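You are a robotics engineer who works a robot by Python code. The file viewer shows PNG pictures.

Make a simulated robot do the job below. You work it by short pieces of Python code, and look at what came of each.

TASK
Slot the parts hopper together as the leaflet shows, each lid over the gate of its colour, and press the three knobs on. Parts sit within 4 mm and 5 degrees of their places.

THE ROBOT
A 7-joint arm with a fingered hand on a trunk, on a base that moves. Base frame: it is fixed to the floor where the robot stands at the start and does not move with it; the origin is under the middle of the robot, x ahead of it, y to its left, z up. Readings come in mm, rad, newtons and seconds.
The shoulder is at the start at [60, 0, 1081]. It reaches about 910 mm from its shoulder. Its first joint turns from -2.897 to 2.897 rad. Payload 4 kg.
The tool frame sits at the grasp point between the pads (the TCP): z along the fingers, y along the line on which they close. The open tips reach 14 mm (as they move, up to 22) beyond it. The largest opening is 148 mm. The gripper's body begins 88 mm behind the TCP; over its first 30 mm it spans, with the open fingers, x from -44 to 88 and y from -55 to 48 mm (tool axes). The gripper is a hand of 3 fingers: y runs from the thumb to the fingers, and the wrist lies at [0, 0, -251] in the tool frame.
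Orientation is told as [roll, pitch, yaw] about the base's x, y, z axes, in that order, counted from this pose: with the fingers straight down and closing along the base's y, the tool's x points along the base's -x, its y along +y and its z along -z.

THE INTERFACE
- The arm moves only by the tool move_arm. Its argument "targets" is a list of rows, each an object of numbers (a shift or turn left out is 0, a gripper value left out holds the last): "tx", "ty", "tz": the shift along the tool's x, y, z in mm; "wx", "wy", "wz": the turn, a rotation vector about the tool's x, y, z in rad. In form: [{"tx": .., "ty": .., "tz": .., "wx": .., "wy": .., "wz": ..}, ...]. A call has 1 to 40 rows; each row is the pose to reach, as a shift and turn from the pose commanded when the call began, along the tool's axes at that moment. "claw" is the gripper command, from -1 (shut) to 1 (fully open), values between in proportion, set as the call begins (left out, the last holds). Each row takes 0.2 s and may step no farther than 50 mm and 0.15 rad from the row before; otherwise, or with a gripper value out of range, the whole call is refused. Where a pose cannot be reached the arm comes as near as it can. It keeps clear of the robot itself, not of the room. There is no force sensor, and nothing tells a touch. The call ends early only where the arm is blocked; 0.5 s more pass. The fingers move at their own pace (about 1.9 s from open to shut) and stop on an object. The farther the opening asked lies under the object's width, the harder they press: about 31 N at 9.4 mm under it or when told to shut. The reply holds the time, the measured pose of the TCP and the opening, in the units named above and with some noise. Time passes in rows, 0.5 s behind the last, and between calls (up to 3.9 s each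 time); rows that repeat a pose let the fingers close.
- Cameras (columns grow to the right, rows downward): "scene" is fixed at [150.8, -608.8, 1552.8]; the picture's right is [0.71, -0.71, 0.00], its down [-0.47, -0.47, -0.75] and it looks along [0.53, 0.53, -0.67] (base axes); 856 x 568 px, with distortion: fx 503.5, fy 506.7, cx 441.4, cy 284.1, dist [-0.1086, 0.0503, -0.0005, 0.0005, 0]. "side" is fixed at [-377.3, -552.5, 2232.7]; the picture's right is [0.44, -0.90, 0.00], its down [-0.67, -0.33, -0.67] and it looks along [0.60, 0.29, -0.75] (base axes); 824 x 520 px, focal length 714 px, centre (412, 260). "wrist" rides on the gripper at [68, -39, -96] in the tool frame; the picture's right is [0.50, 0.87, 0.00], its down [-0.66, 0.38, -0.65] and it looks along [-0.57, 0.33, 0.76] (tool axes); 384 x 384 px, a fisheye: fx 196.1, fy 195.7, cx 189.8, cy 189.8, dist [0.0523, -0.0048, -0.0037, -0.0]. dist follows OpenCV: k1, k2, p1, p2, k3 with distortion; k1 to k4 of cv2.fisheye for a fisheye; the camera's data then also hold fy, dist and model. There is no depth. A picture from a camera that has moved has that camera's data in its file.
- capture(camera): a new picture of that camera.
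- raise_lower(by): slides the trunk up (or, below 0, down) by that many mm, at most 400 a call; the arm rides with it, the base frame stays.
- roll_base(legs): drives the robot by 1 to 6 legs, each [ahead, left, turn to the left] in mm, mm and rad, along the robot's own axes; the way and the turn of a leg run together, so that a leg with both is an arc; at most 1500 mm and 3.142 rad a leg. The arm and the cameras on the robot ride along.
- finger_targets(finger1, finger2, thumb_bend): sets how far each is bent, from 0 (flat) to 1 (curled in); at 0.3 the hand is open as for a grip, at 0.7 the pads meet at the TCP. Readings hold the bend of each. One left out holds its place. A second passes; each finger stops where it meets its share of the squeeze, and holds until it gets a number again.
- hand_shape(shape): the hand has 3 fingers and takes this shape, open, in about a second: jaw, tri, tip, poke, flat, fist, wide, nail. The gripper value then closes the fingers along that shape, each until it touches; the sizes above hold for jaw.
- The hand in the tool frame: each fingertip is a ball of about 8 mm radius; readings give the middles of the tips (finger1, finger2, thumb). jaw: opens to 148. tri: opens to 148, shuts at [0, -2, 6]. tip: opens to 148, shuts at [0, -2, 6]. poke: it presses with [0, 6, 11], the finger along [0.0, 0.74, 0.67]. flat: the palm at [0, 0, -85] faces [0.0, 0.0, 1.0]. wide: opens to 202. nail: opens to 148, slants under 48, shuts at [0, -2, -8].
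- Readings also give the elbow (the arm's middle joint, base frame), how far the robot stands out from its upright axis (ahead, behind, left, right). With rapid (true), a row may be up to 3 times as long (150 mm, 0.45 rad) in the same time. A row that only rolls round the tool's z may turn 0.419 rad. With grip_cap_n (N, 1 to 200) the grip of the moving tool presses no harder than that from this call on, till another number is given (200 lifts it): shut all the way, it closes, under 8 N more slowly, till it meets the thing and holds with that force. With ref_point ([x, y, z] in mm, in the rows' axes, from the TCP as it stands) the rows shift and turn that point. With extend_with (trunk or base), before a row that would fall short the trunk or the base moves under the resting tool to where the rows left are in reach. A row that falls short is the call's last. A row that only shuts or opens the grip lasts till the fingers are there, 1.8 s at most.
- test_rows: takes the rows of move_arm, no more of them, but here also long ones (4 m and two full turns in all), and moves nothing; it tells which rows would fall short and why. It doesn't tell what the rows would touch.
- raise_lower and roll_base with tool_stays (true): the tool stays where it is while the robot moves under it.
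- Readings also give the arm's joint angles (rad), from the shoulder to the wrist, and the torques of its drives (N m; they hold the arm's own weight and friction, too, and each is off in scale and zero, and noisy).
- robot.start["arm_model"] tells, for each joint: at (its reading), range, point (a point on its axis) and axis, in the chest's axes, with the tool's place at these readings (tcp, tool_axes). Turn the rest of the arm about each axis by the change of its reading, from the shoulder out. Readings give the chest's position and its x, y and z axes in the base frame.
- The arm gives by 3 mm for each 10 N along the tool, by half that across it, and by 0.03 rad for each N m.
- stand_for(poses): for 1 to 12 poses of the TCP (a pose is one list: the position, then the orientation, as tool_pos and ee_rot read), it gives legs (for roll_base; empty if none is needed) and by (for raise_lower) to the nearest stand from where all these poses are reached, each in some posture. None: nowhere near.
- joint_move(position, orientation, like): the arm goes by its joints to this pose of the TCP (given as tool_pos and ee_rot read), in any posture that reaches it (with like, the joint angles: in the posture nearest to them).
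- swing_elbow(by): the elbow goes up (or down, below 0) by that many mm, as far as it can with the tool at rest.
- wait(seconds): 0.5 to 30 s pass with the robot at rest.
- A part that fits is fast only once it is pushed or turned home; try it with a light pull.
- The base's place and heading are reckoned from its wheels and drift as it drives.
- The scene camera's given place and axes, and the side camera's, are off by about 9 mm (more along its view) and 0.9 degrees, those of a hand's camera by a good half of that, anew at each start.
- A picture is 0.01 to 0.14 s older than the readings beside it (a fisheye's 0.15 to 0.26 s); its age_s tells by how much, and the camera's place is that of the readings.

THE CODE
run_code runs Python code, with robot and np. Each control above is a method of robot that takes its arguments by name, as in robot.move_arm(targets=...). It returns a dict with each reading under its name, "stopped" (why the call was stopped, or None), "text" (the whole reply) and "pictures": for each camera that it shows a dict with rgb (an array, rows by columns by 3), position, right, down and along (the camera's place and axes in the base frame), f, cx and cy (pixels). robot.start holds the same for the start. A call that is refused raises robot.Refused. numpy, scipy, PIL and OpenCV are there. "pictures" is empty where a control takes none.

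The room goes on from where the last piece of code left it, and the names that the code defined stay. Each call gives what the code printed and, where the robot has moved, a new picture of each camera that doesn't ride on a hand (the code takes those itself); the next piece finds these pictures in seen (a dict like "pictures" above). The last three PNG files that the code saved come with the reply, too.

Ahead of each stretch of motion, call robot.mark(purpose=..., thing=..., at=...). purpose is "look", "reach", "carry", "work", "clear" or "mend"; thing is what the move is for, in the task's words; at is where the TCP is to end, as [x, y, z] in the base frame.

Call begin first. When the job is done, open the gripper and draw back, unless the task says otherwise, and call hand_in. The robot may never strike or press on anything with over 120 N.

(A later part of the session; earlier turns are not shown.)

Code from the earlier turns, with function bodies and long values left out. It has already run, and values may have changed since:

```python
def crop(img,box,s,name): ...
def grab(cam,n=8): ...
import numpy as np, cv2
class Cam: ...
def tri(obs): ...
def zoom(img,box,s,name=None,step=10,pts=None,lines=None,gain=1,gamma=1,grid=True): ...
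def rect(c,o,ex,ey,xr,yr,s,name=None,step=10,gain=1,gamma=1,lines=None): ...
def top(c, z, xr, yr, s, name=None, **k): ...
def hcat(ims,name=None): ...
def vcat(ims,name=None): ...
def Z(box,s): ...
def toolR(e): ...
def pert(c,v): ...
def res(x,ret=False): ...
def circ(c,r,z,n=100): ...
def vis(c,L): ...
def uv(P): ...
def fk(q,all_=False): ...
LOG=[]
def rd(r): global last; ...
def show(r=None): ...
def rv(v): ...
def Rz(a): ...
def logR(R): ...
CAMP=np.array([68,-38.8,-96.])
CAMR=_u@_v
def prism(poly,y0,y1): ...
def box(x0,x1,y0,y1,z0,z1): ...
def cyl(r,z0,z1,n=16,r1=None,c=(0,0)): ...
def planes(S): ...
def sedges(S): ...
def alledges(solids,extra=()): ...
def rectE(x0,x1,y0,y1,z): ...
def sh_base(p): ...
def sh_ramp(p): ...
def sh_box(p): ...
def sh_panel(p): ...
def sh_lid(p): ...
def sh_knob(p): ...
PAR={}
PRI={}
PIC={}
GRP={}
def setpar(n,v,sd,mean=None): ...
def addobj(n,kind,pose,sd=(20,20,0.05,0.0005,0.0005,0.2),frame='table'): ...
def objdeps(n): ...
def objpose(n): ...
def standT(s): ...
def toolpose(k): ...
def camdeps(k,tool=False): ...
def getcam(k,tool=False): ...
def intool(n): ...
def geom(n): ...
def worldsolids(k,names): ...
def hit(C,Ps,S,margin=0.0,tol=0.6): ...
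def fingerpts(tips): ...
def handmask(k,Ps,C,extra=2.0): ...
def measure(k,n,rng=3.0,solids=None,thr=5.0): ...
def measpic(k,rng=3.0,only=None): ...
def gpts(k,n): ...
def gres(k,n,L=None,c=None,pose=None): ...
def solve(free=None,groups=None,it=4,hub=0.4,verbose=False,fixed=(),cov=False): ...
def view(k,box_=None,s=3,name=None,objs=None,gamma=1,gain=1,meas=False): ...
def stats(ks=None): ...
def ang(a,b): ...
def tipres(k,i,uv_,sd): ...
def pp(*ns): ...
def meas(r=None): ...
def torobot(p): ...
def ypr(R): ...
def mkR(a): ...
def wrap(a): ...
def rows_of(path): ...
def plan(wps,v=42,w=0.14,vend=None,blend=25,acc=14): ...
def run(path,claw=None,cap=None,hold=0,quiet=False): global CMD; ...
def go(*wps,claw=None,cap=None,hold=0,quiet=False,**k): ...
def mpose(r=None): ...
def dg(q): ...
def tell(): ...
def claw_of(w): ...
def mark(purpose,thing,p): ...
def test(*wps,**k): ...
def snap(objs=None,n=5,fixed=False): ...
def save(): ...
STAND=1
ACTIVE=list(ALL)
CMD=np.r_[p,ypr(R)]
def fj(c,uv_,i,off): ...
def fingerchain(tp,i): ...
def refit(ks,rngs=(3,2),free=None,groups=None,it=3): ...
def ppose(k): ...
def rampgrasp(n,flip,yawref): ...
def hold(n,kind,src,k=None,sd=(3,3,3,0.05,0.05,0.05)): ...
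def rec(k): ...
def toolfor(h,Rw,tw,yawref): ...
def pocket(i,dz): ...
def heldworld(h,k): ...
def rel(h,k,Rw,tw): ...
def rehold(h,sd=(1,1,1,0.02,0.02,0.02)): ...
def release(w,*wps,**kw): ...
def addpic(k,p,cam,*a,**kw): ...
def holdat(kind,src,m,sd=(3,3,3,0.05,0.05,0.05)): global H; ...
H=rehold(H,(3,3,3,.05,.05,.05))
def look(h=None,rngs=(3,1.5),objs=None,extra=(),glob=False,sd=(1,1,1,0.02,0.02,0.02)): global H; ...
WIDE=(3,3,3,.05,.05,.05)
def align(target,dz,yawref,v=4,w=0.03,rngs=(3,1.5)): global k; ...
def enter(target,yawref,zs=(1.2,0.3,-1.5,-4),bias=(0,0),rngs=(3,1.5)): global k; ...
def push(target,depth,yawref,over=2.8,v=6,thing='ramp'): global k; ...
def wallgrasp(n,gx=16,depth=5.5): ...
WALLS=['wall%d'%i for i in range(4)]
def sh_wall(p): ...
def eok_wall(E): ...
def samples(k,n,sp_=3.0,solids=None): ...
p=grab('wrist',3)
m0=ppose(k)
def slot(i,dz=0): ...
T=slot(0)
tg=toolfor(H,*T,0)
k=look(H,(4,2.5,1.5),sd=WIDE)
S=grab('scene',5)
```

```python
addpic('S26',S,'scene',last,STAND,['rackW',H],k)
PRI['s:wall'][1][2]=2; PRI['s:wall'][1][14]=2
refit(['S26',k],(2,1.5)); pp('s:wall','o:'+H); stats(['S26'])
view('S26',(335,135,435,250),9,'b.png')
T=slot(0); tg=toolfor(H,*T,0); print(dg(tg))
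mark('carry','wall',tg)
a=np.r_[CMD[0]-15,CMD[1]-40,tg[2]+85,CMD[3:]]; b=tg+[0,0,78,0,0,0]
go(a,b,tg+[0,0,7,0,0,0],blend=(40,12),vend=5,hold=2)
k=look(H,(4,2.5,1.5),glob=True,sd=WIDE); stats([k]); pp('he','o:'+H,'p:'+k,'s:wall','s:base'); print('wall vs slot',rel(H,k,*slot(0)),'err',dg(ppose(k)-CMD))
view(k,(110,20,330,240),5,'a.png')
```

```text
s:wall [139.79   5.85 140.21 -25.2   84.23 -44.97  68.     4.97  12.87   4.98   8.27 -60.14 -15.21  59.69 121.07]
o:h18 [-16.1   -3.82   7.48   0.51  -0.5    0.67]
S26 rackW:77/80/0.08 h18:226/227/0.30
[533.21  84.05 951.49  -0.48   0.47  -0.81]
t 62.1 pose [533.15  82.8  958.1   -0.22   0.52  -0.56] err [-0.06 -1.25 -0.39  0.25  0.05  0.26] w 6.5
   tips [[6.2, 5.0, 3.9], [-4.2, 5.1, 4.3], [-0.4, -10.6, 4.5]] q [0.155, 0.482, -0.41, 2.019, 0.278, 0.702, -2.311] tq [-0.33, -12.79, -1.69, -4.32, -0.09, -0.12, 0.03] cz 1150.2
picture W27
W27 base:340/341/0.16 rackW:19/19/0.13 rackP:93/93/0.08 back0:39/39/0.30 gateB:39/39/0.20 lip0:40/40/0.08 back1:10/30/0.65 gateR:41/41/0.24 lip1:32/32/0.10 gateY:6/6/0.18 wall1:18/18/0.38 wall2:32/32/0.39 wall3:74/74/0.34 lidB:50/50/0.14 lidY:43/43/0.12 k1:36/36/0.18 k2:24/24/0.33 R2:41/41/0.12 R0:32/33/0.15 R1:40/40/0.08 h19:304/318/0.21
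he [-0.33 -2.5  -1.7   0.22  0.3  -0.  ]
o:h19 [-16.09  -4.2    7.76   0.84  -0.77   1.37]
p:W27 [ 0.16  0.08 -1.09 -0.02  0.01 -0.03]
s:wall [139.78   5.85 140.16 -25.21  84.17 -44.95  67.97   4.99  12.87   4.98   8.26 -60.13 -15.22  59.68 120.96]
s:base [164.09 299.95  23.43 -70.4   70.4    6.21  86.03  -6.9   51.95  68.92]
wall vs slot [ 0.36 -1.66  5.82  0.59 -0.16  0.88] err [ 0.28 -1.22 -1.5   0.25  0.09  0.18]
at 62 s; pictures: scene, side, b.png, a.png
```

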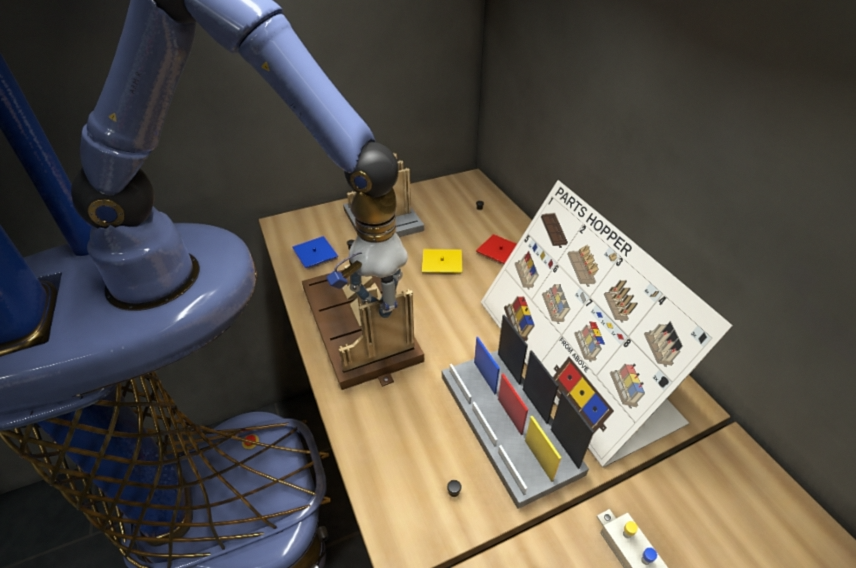

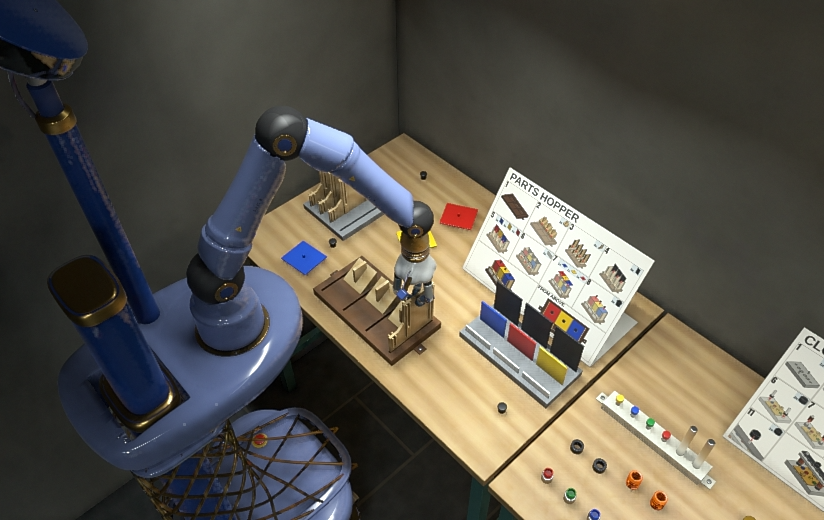

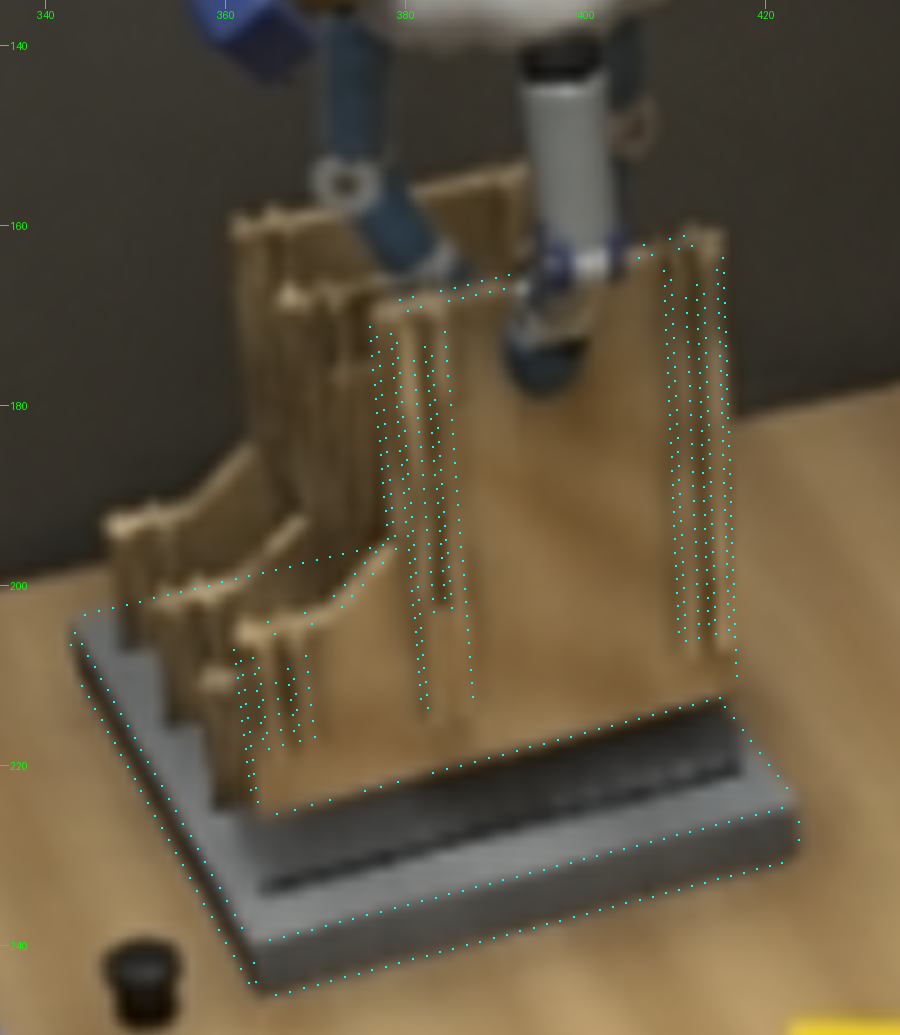

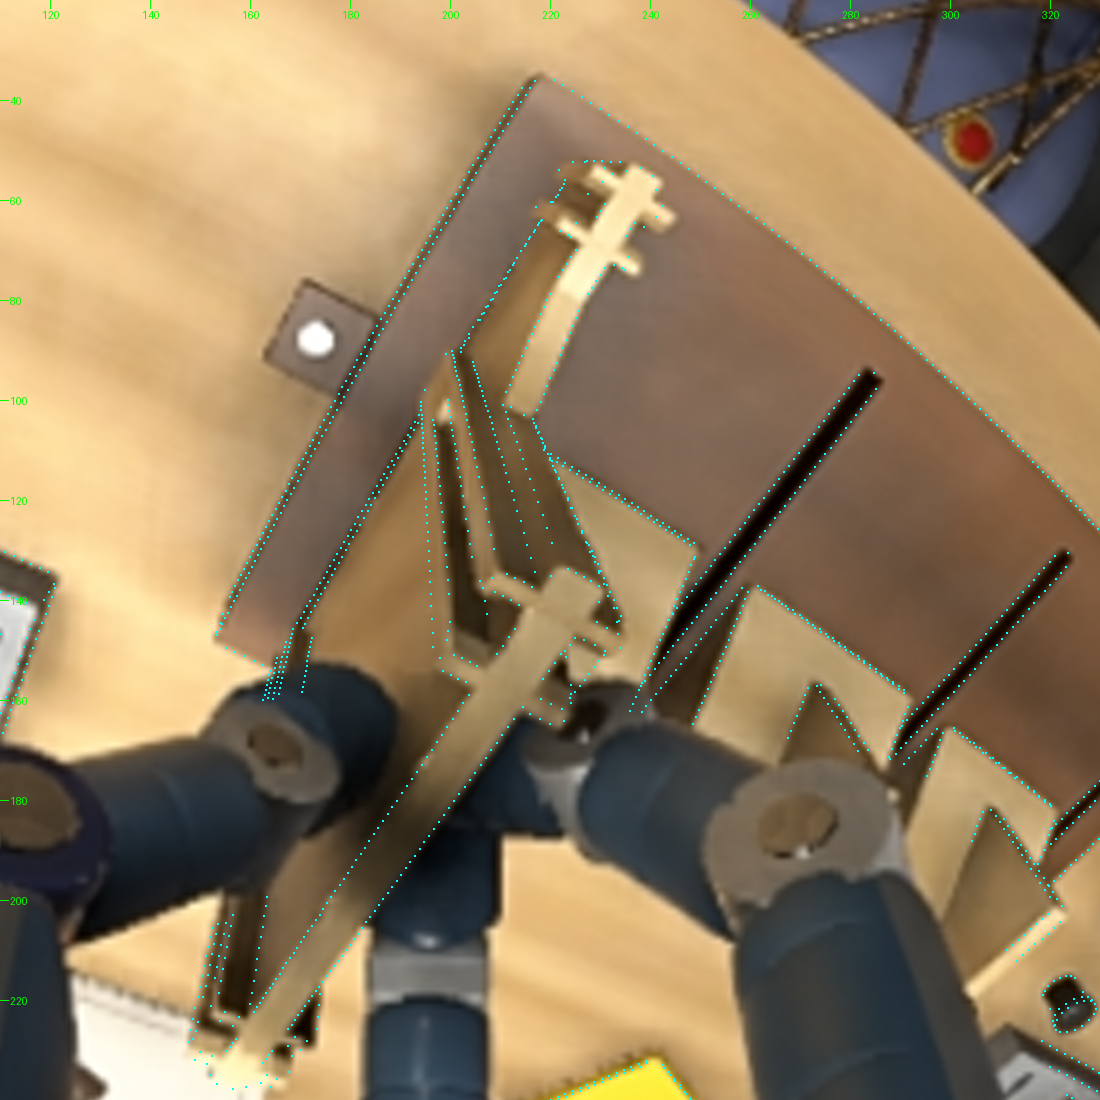

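```python
def relp(h,k,Rw,tw,p):
    R,t=heldworld(h,k); return np.r_[Rw.T@(R@p+t-tw)-p,np.degrees(logR(Rw.T@R))]
FOOT=np.zeros(3)
def settle():
    rd(robot.wait(seconds=0.5))
def look2(h,rngs=(3,1.5),sd=(1,1,1,0.02,0.02,0.02),cams=('scene',),extra=(),sobj=None,glob=False):
    global H
    objs=list(ACTIVE); H=rehold(h,sd); k=snap(objs+[H]); rec(k); ks=[k]
    free=['p:'+k,'o:'+H]+['o:'+e for e in extra]
    refit([k],rngs,free,[(k,n) for n in objs+[H]]+[g for g in GRP if g[1] in extra])
    for c in cams:
        kk=dict(scene='S',side='D')[c]+k[1:]; addpic(kk,grab(c,5),c,last,STAND,objs+[H],k); ks.append(kk); measpic(kk,1.5,only=[H]+list(extra))
    if cams:
        gs=[g for g in GRP if g[0] in ks or g[1] in extra]; solve(free,gs,it=3)
        for kk in ks[1:]: measpic(kk,1.2,only=[H]+list(extra))
        measpic(k,1.2); solve(None if glob else free,None if glob else [g for g in GRP if g[0] in ks or g[1] in extra],it=3)
    return k
def report(T):
    e=relp(H,k,*T,FOOT); print('foot vs place',e,'err',dg(ppose(k)-CMD),'in hand',dg(PAR['o:'+H])); return e
def align(T,dz,yawref,v=3,w=0.02,cams=('scene',),gain=1.0,**kw):
    global k
    R,t=T; tg=toolfor(H,R,t+[0,0,dz],yawref); err=ppose(k)-CMD
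    go(tg-err,v=v,w=w,quiet=True); settle()
    k=look2(H,cams=cams,**kw); return report(T)
def enter(T,yawref,zs=(1.2,0.3,-1.5,-4),bias=(0,0),cams=('scene',),**kw):
    global k
    R,t=T; tg=toolfor(H,R,t+[bias[0],bias[1],0],yawref)-(ppose(k)-CMD)
    run([tg+[0,0,z,0,0,0] for z in zs],hold=2,quiet=True)
    k=look2(H,cams=cams,**kw); print('tq',last['joint torques']); return report(T)
def push(T,depth,yawref,over=2.8,v=6,thing='wall',cams=('scene',),**kw):
    global k
    e=relp(H,k,*T,FOOT); c=CMD.copy(); c[2]=ppose(k)[2]-(e[2]+depth)-over
    mark('work',thing,c+[0,0,over,0,0,0]); go(c,v=v,vend=2,hold=2,quiet=True)
    k=look2(H,cams=cams,**kw); print('tq',last['joint torques']); return report(T)
FOOT=np.array([0,0,-PAR['s:wall'][2]]); T=slot(0); report(T)
e=align(T,2.0,0)
hcat([view(k,(155,40,245,170),7,gamma=0.8),zoom(PIC[k]['c0'].imgf,(155,40,245,170),7,gamma=0.8)],'a.png')
vcat([view('S'+k[1:],(330,325,430,385),10,gamma=0.7),zoom(PIC['S'+k[1:]]['c0'].imgf,(330,325,430,385),10,gamma=0.7)],'b.png')
```

```text
foot vs place [ 0.74 -0.23  5.83  0.59 -0.16  0.88] err [ 0.28 -1.22 -1.5   0.25  0.09  0.18] in hand [-16.09  -4.2    7.76   0.84  -0.77   1.37]
picture W28
foot vs place [ 0.51 -0.28  2.59 -0.21 -0.16  0.13] err [ 0.44 -0.94 -1.04 -0.07 -0.01  0.26] in hand [-16.13  -4.29   7.89   0.95  -0.84   1.42]
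at 63 s; pictures: scene, side, a.png, b.png
```

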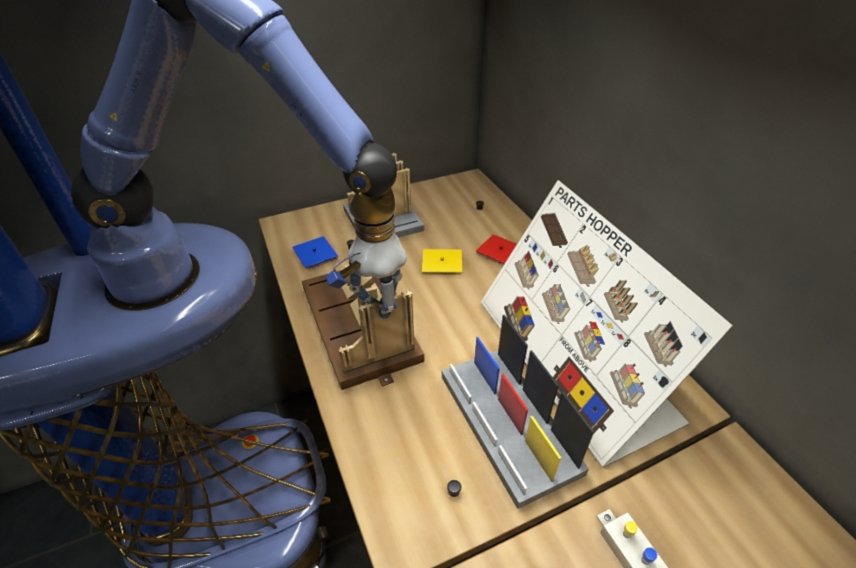

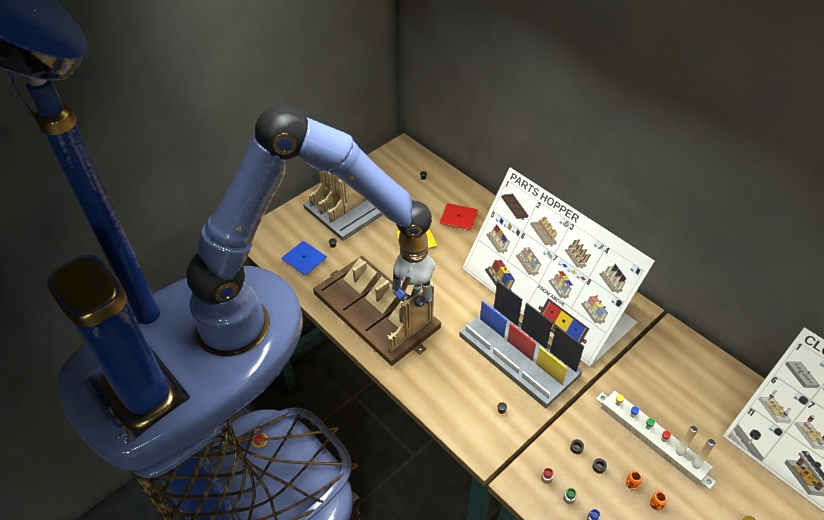

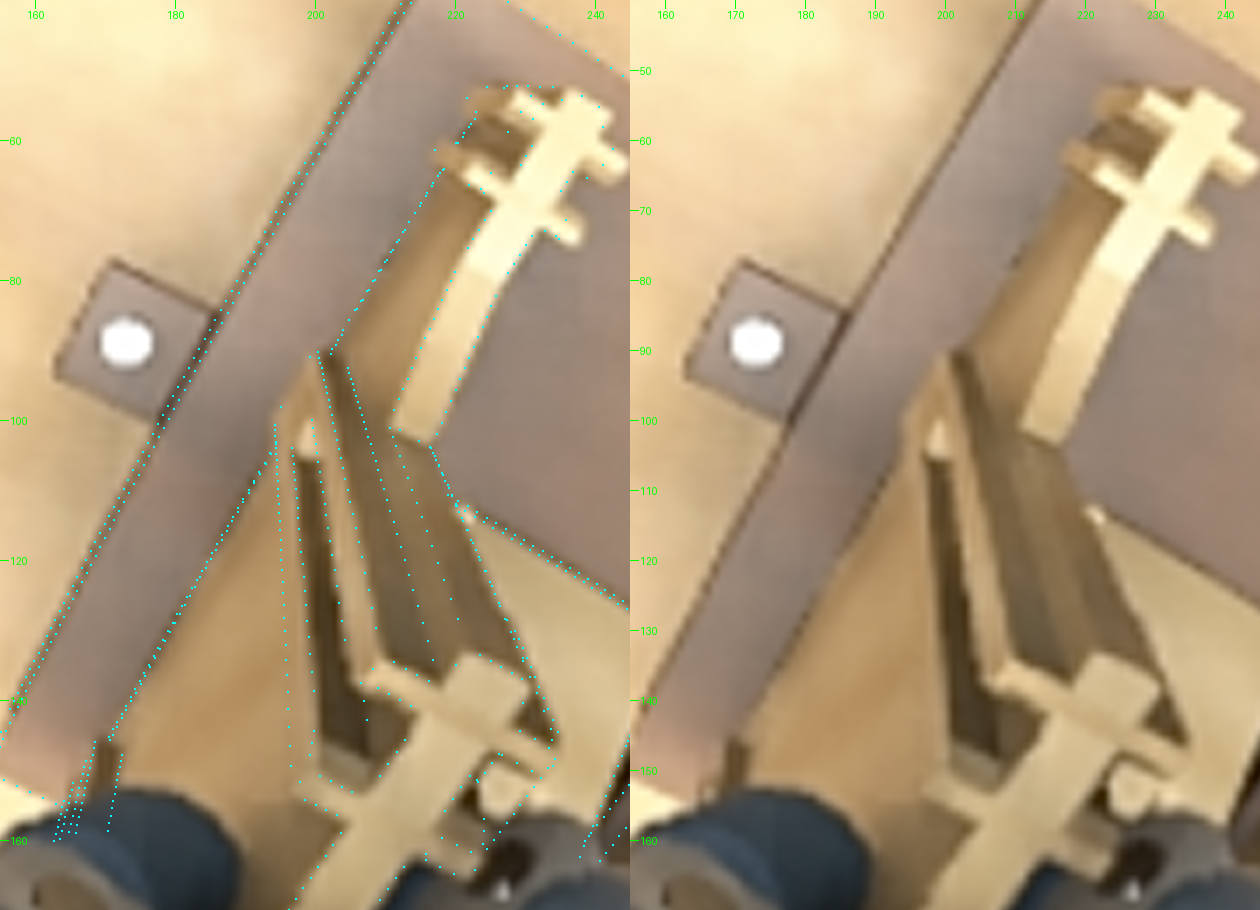

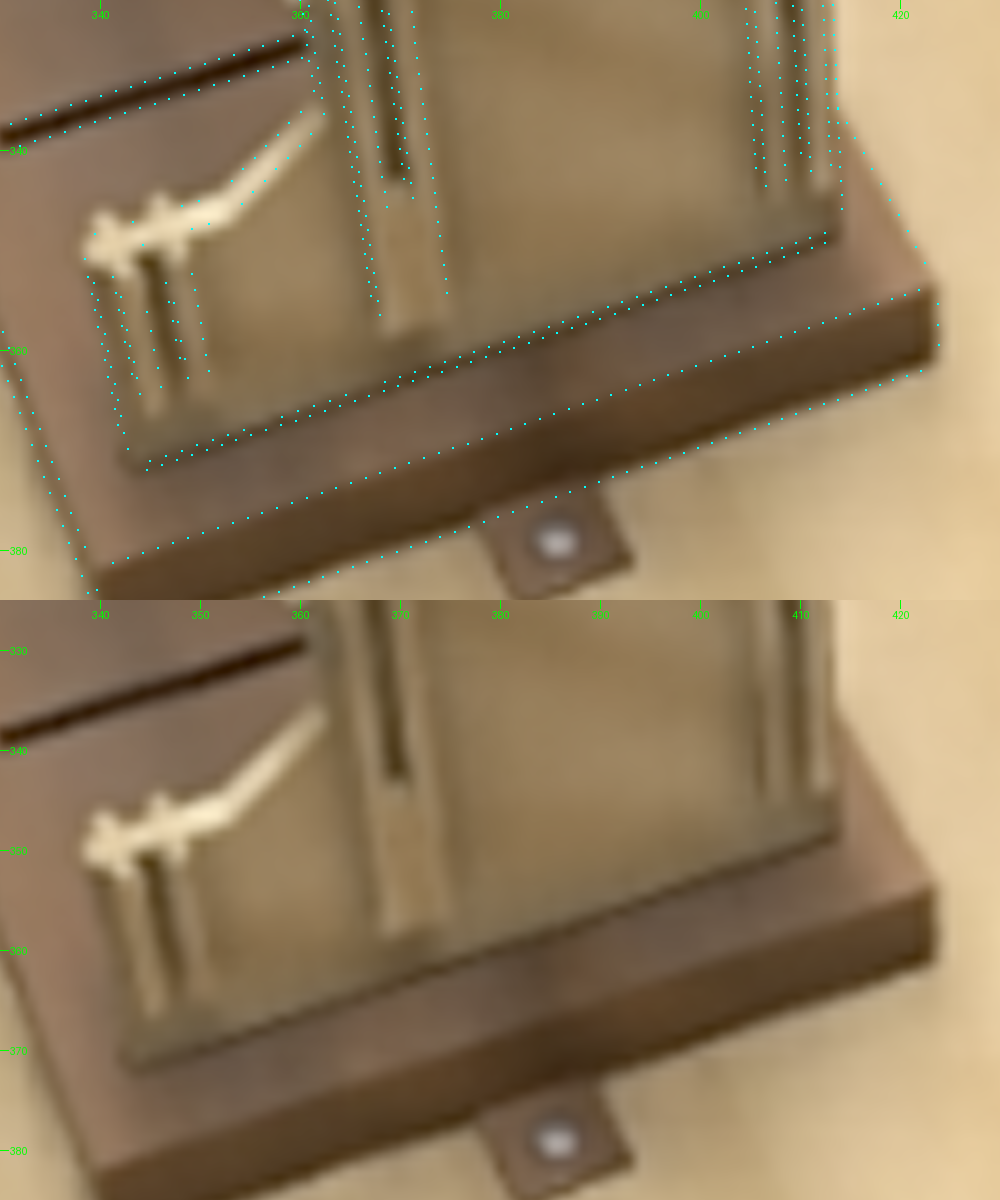

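```python
e=enter(T,0,zs=(1.6,0.5,-1.2,-3.2))
vcat([view('S'+k[1:],(330,325,430,385),10,gamma=0.7),zoom(PIC['S'+k[1:]]['c0'].imgf,(330,325,430,385),10,gamma=0.7)],'b.png')
```

```text
picture W29
tq [0.01, -12.99, -1.6, -4.37, -0.04, 0.01, -0.01]
foot vs place [-0.26 -0.22 -3.8  -0.47 -0.07 -0.25] err [-0.09 -0.27 -1.25 -0.25 -0.19 -0.08] in hand [-15.96  -4.13   7.54   0.66  -0.71   1.51]
at 65 s; pictures: scene, side, b.png
```

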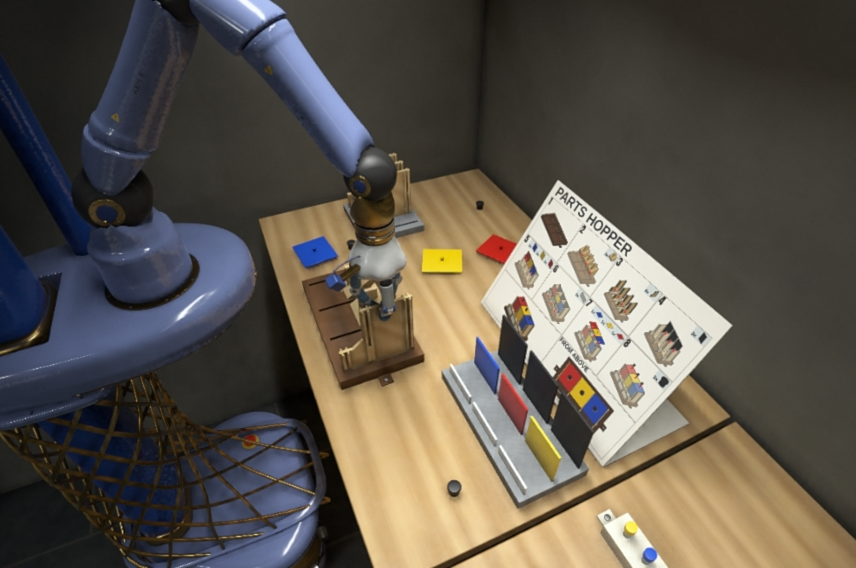

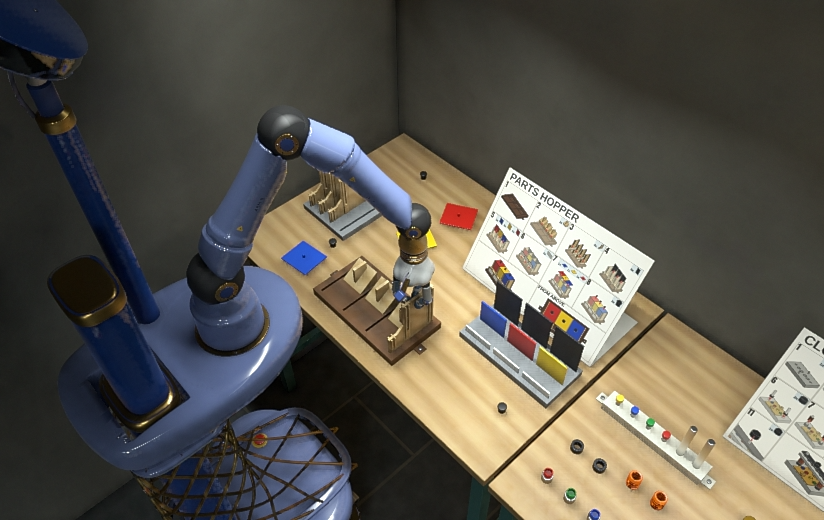

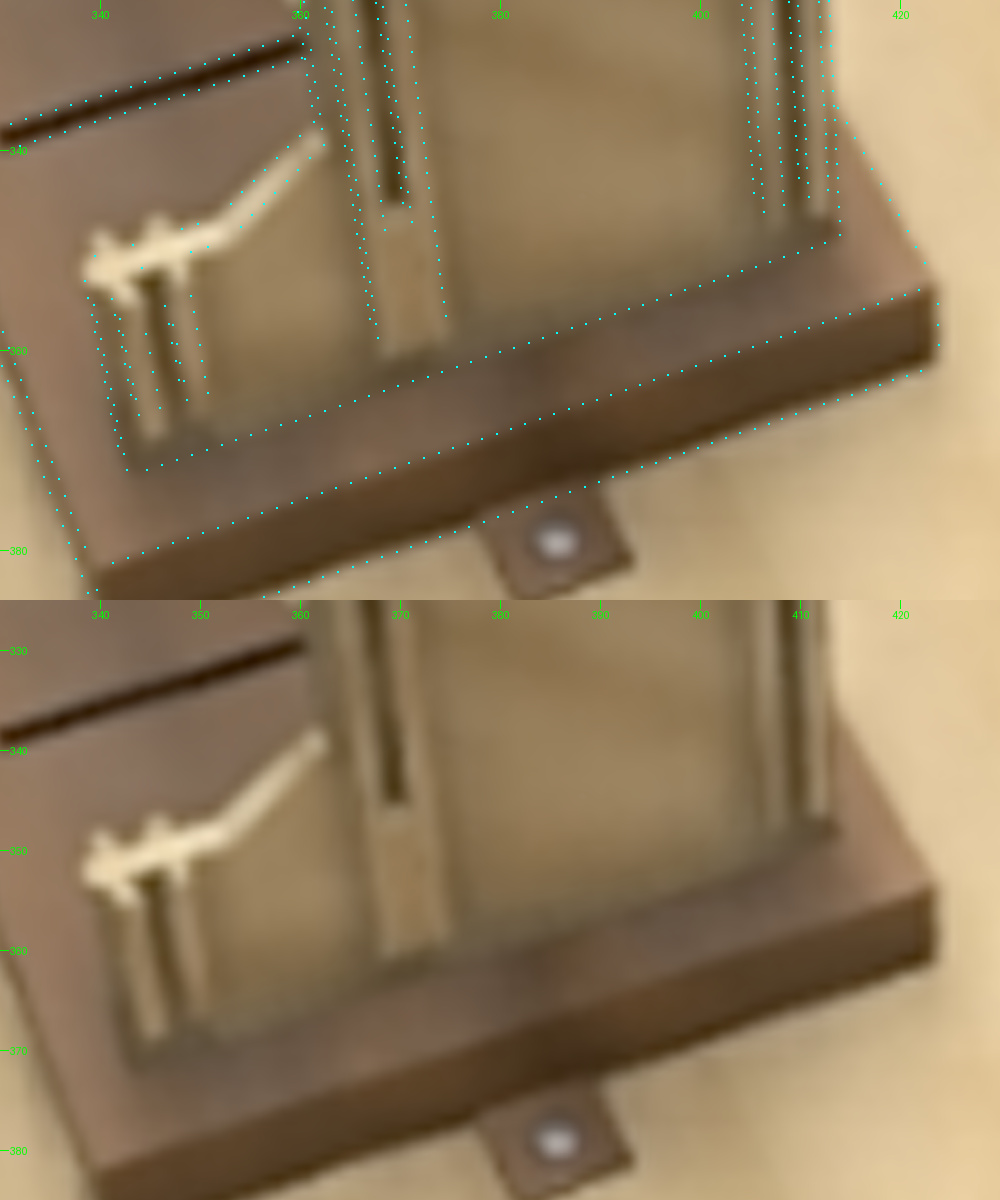

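```python
e=push(T,16.5,0,over=3.5)
vcat([view('S'+k[1:],(330,325,430,385),10,gamma=0.7),zoom(PIC['S'+k[1:]]['c0'].imgf,(330,325,430,385),10,gamma=0.7)],'b.png')
```

```text
picture W30
tq [0.14, -10.77, -1.36, -2.57, -0.13, 0.11, 0.01]
foot vs place [ -0.38  -0.32 -17.56  -0.48   0.    -0.24] err [-0.17 -0.31  2.03 -0.3  -0.32 -0.11] in hand [-15.81  -4.18   7.98   0.7   -0.51   1.55]
at 66 s; pictures: scene, side, b.png
```

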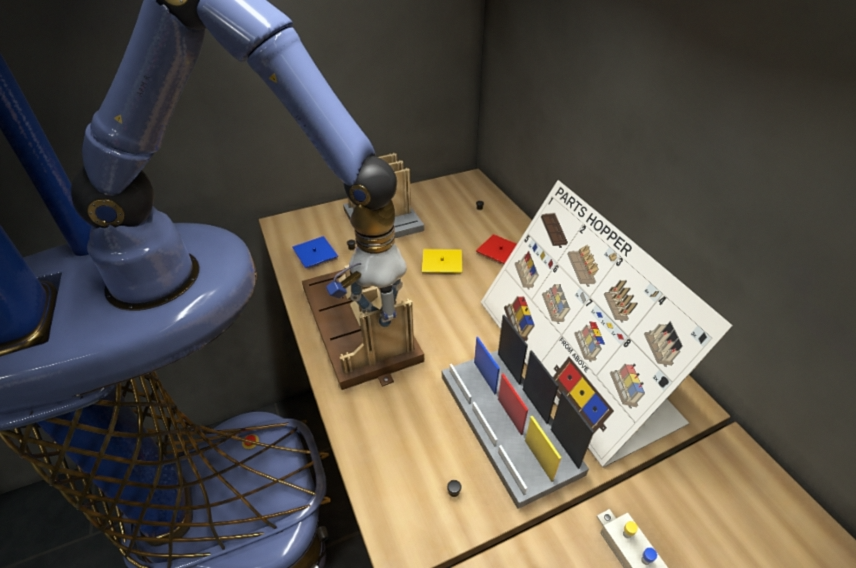

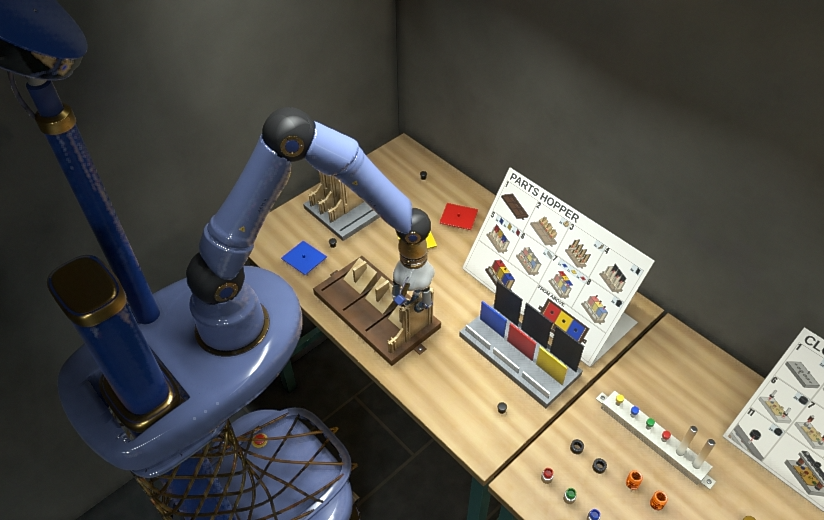

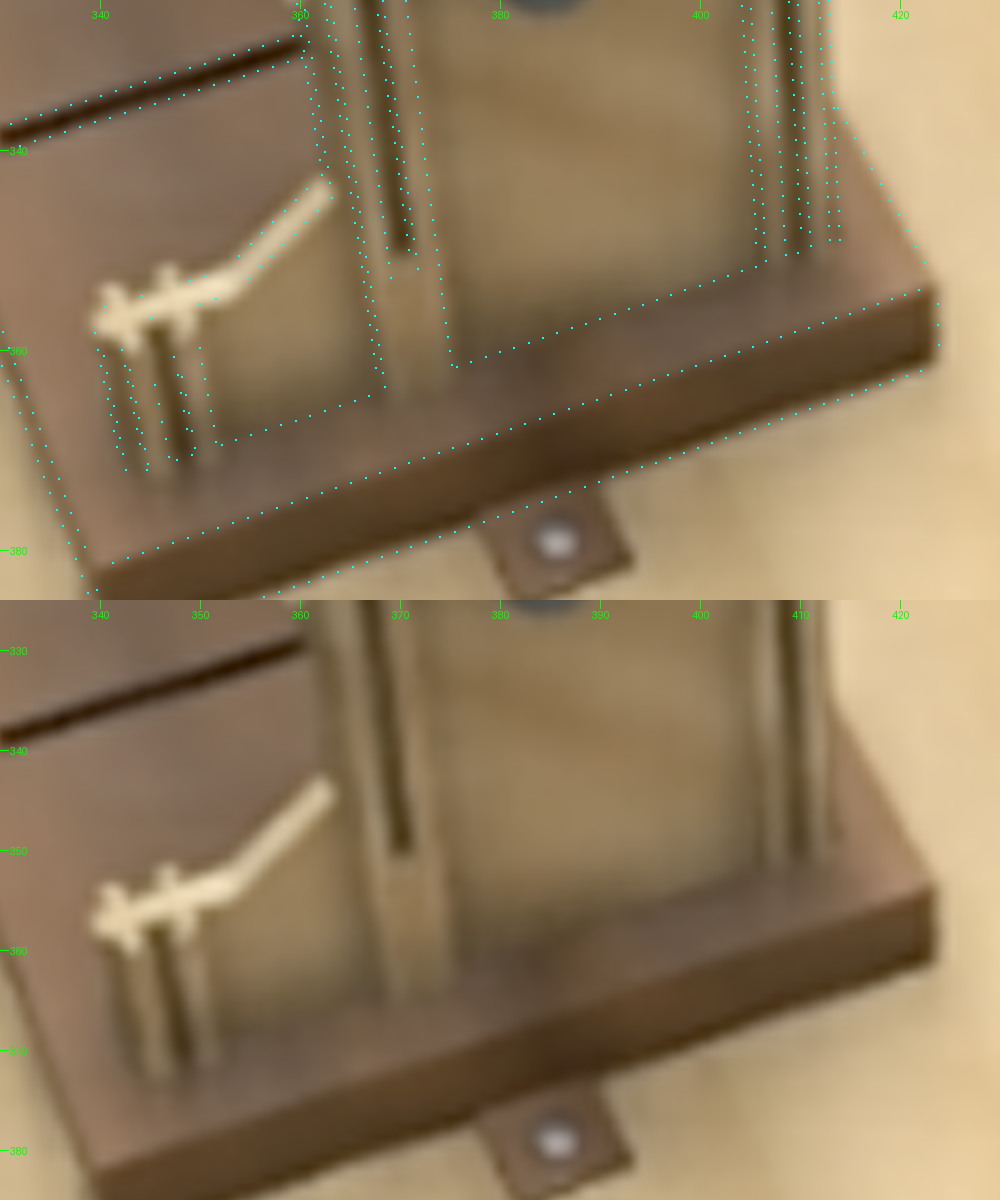

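```python
def placed(n,kind,pose,sd):
    addobj(n,kind,pose,sd,'base'); ACTIVE.append(n)
def wallseat(i):
    s=PAR['s:base']; placed('A%d'%i,'wall',[(s[3]+s[4])/2,(i-1.5)*s[6],s[2]+PAR['s:wall'][2]-17.5,0,0,0],(0.5,2,0.7,0.015,0.003,0.005))
def fixedlook(k,extra,cams=('scene','side'),rngs=(2,1.2)):
    ks=[]
    for c in cams:
        kk=dict(scene='S',side='D')[c]+k[1:]
        if kk not in PIC: addpic(kk,grab(c,5),c,last,STAND,list(ACTIVE),k)
        ks.append(kk)
    for r_ in rngs:
        for kk in ks: measpic(kk,r_,only=extra)
        solve(['o:'+e for e in extra],[g for g in GRP if g[1] in extra],it=2)
def towall(n,thing='wall'):
    global k,tg
    tg=wallgrasp(n); mark('clear',thing,CMD+[0,0,35,0,0,0])
    release(27,CMD+[0,0,42,0,0,0],tg+[0,0,52,0,0,0],tg+[0,0,28,0,0,0],blend=(14,14),vend=5,hold=2)
    mark('reach','wall',tg)
    k=look(extra=[n]); tg=wallgrasp(n); print('target',dg(tg),'at',dg(ppose(k)),'err',dg(ppose(k)-CMD)); stats([k])
wallseat(0)
towall('wall1'); fixedlook(k,['A0']); pp('o:A0','o:wall1')
view(k,(130,40,330,240),5,'a.png'); view('S'+k[1:],(320,270,440,400),8,'b.png',objs=['A0'])
```

```text
t 70.6 pose [704.32 520.67 963.    -0.17   0.17  -0.04] err [ 0.33  0.41  0.66 -0.17  0.17  0.1 ] w 26.6
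   tips [[17.4, 11.2, 5.9], [-19.4, 10.4, 6.3], [0.1, -22.0, 6.2]] q [-0.597, 0.878, -0.283, 1.23, 0.246, 1.07, -1.288] tq [0.19, -18.34, -1.57, -5.4, -0.03, -0.07, -0.03] cz 1150.3
picture W31
target [703.99 520.25 934.38   0.     0.    -0.13] at [703.6  520.04 963.34  -0.21   0.21  -0.04] err [-0.39 -0.23  1.   -0.21  0.21  0.09]
W31 rackW:101/101/0.07 wall1:225/229/0.16 wall2:228/252/0.19 wall3:206/215/0.18 lidY:98/98/0.14 lidR:68/68/0.33 k1:14/14/0.33
o:A0 [   0.   -129.3   145.96    0.32    0.01   -0.04]
o:wall1 [  0.18 -22.23 143.98  -0.11   0.03  -0.11]
at 71 s; pictures: scene, side, a.png, b.png
```

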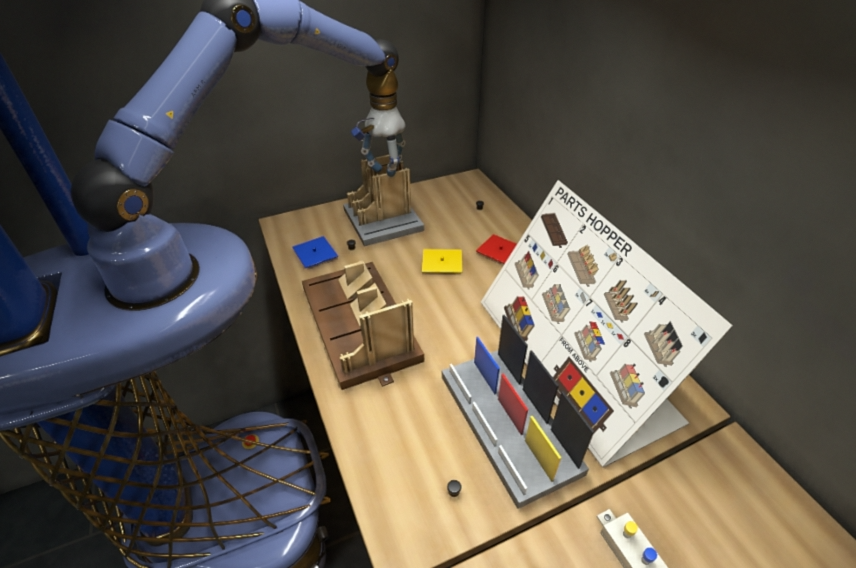

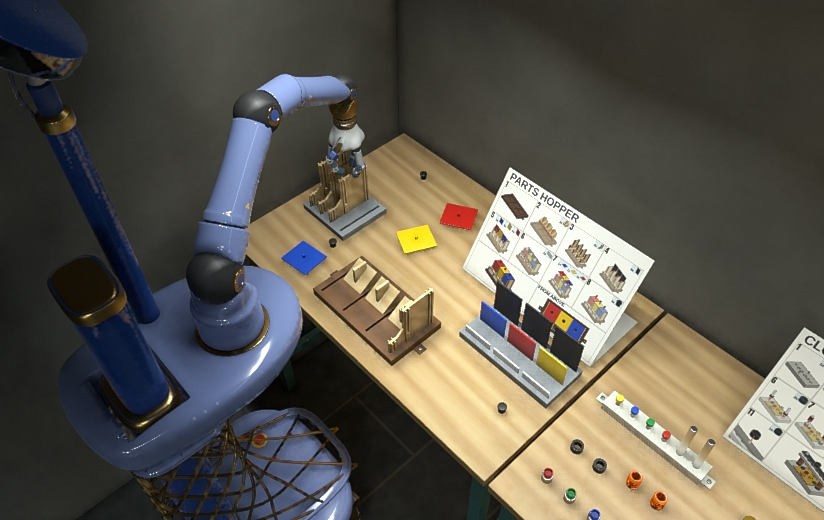

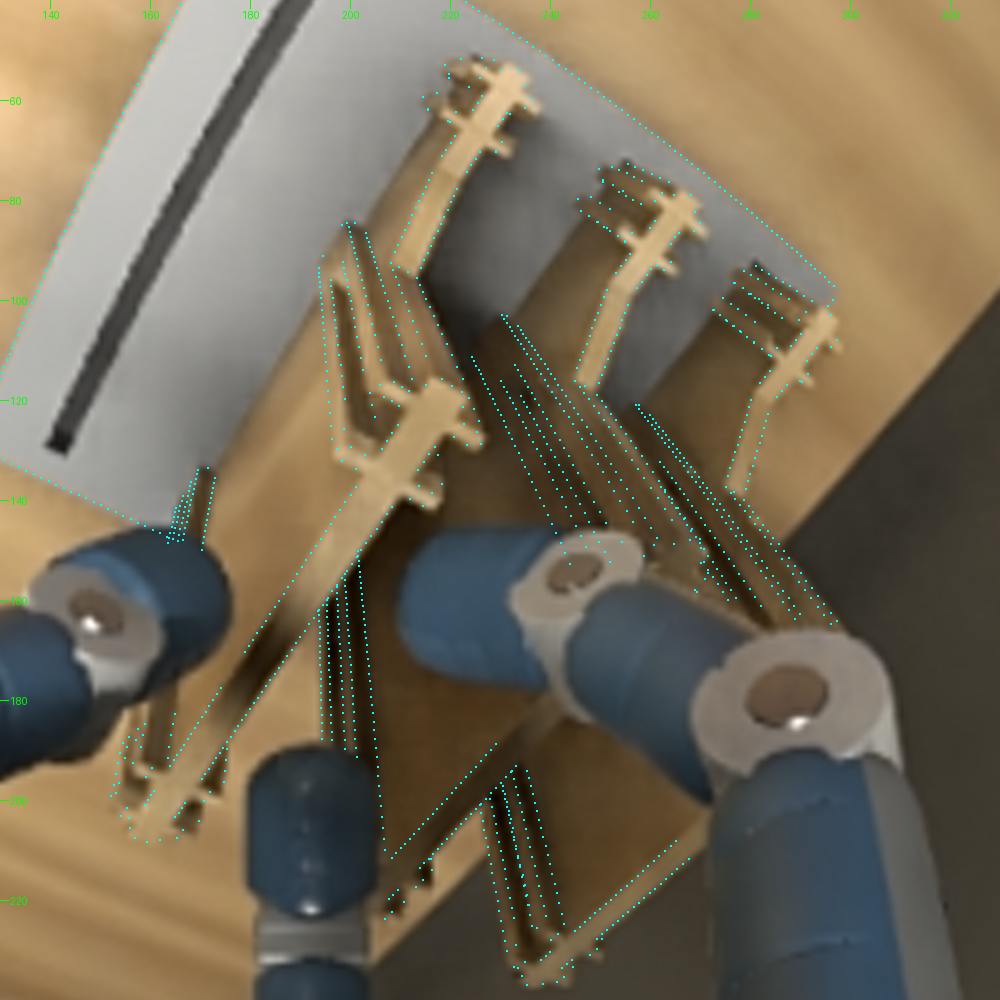

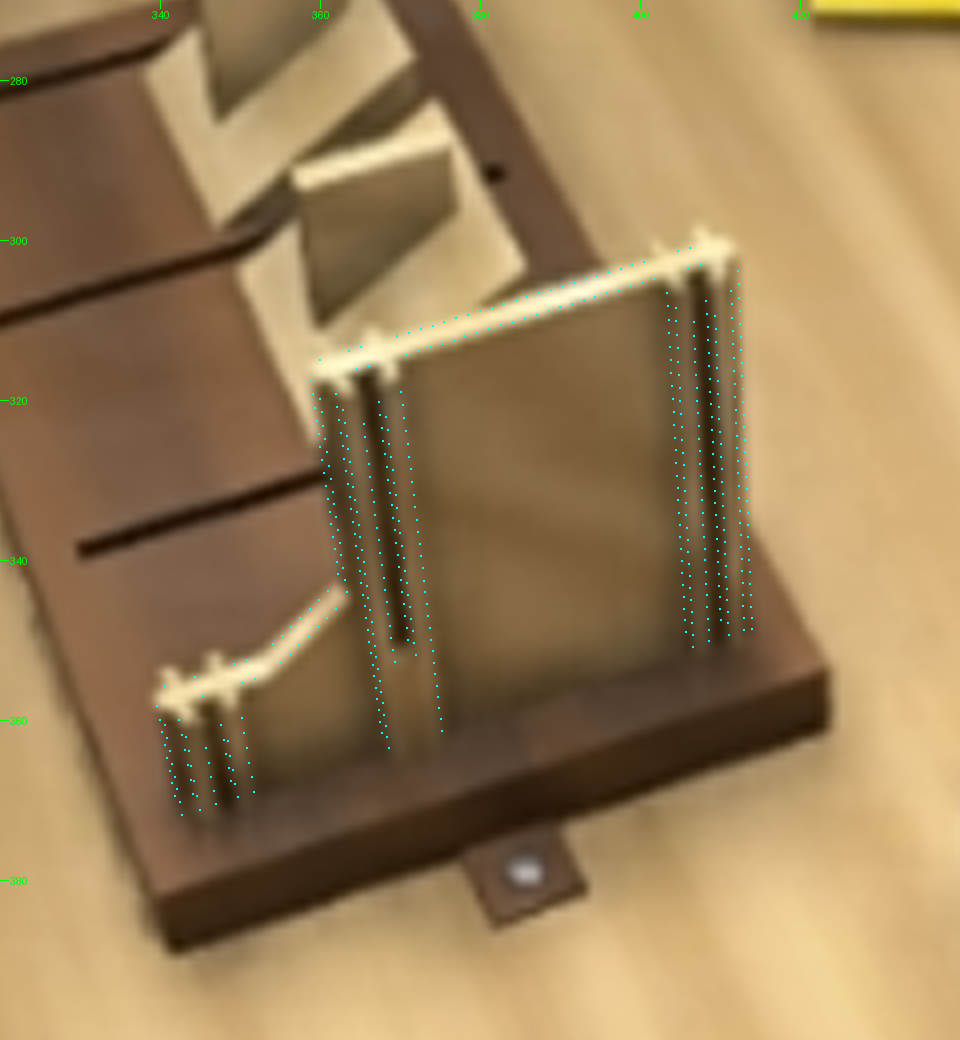

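```python
def pickwall(n,i):
    global k,T,tg
    err=ppose(k)-CMD
    go(tg-err*0.5+[0,0,16,0,0,0],tg-err*0.5,v=12,blend=6,quiet=True)
    off=mpose()-tg; print('off by reading',dg(off))
    if abs(off[1])>2.6: print('not closing'); return
    run([CMD.copy()],claw=-1,cap=25)
    holdat('wall',n,tg); PAR['o:'+H][2]+=1.7; PAR['o:'+H][1]-=0.3
    T=slot(i); tg=toolfor(H,*T,0); mark('carry','wall',tg-[0,0,17,0,0,0])
    up=CMD+[0,0,38,0,0,0]; a=np.r_[CMD[0]-15,CMD[1]-40,tg[2]+85,CMD[3:]]; b=tg+[2,0,80,0,0,0]
    p1=plan([up,a,b,tg+[2,0,30,0,0,0],tg+[1.0,0,7,0,0,0]],blend=(10,40,12,10),vend=5)
    run(np.r_[[CMD+[0,0,5,0,0,0]],p1],hold=2)
    k=look2(H,(4,2.5,1.5),sd=WIDE,extra=['A%d'%(i-1)]); stats([k]); report(T)
pickwall('wall1',1); pp('o:A0')
view(k,(110,20,330,240),5,'a.png')
```

```text
off by reading [-0.98  0.79  0.32  0.29 -0.    0.03]
t 73.0 pose [703.05 520.94 934.6    0.29  -0.    -0.1 ] err [-1.14  0.58  0.72  0.18  0.11  0.08] w 4.2
   tips [[5.0, 5.0, 4.7], [-7.3, 5.0, 5.1], [0.3, -12.2, 5.6]] q [-0.609, 0.918, -0.304, 1.258, 0.29, 1.007, -1.318] tq [0.12, -18.31, -1.81, -5.64, -0.02, -0.08, -0.01] cz 1150.7
t 76.9 pose [532.71 169.12 958.9    0.06  -0.06  -0.1 ] err [-1.61 -1.39 -0.07 -0.04 -0.02  0.05] w 4.7
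   tips [[3.8, 4.8, 5.4], [-5.8, 4.6, 4.1], [0.5, -10.9, 5.8]] q [-0.089, 0.401, -0.449, 2.157, 0.29, 0.639, -2.143] tq [-0.15, -11.54, -1.47, -4.21, -0.09, -0.06, 0.03] cz 1150.8
picture W32
W32 base:317/321/0.11 rackW:29/29/0.10 rackP:70/71/0.08 back0:43/43/0.62 gateB:40/43/0.25 lip0:34/34/0.15 gateR:6/6/0.11 lip1:4/4/0.25 wall2:8/8/0.50 wall3:22/22/0.42 lidB:61/61/0.16 lidY:24/24/0.16 lidR:32/32/0.20 k1:17/17/0.13 k2:9/10/0.21 R2:50/50/0.08 R0:113/116/0.13 R1:32/32/0.19 A0:304/314/0.15 h24:294/304/0.17
foot vs place [ 1.84  1.42  5.77  0.94 -0.61 -0.36] err [-1.53 -1.44 -0.55 -0.07 -0.01  0.06] in hand [-15.14  -3.42   6.49   0.95  -0.6   -0.42]
o:A0 [  -0.1  -128.71  145.67   -0.02    0.03   -0.04]
at 77 s; pictures: scene, side, a.png
```

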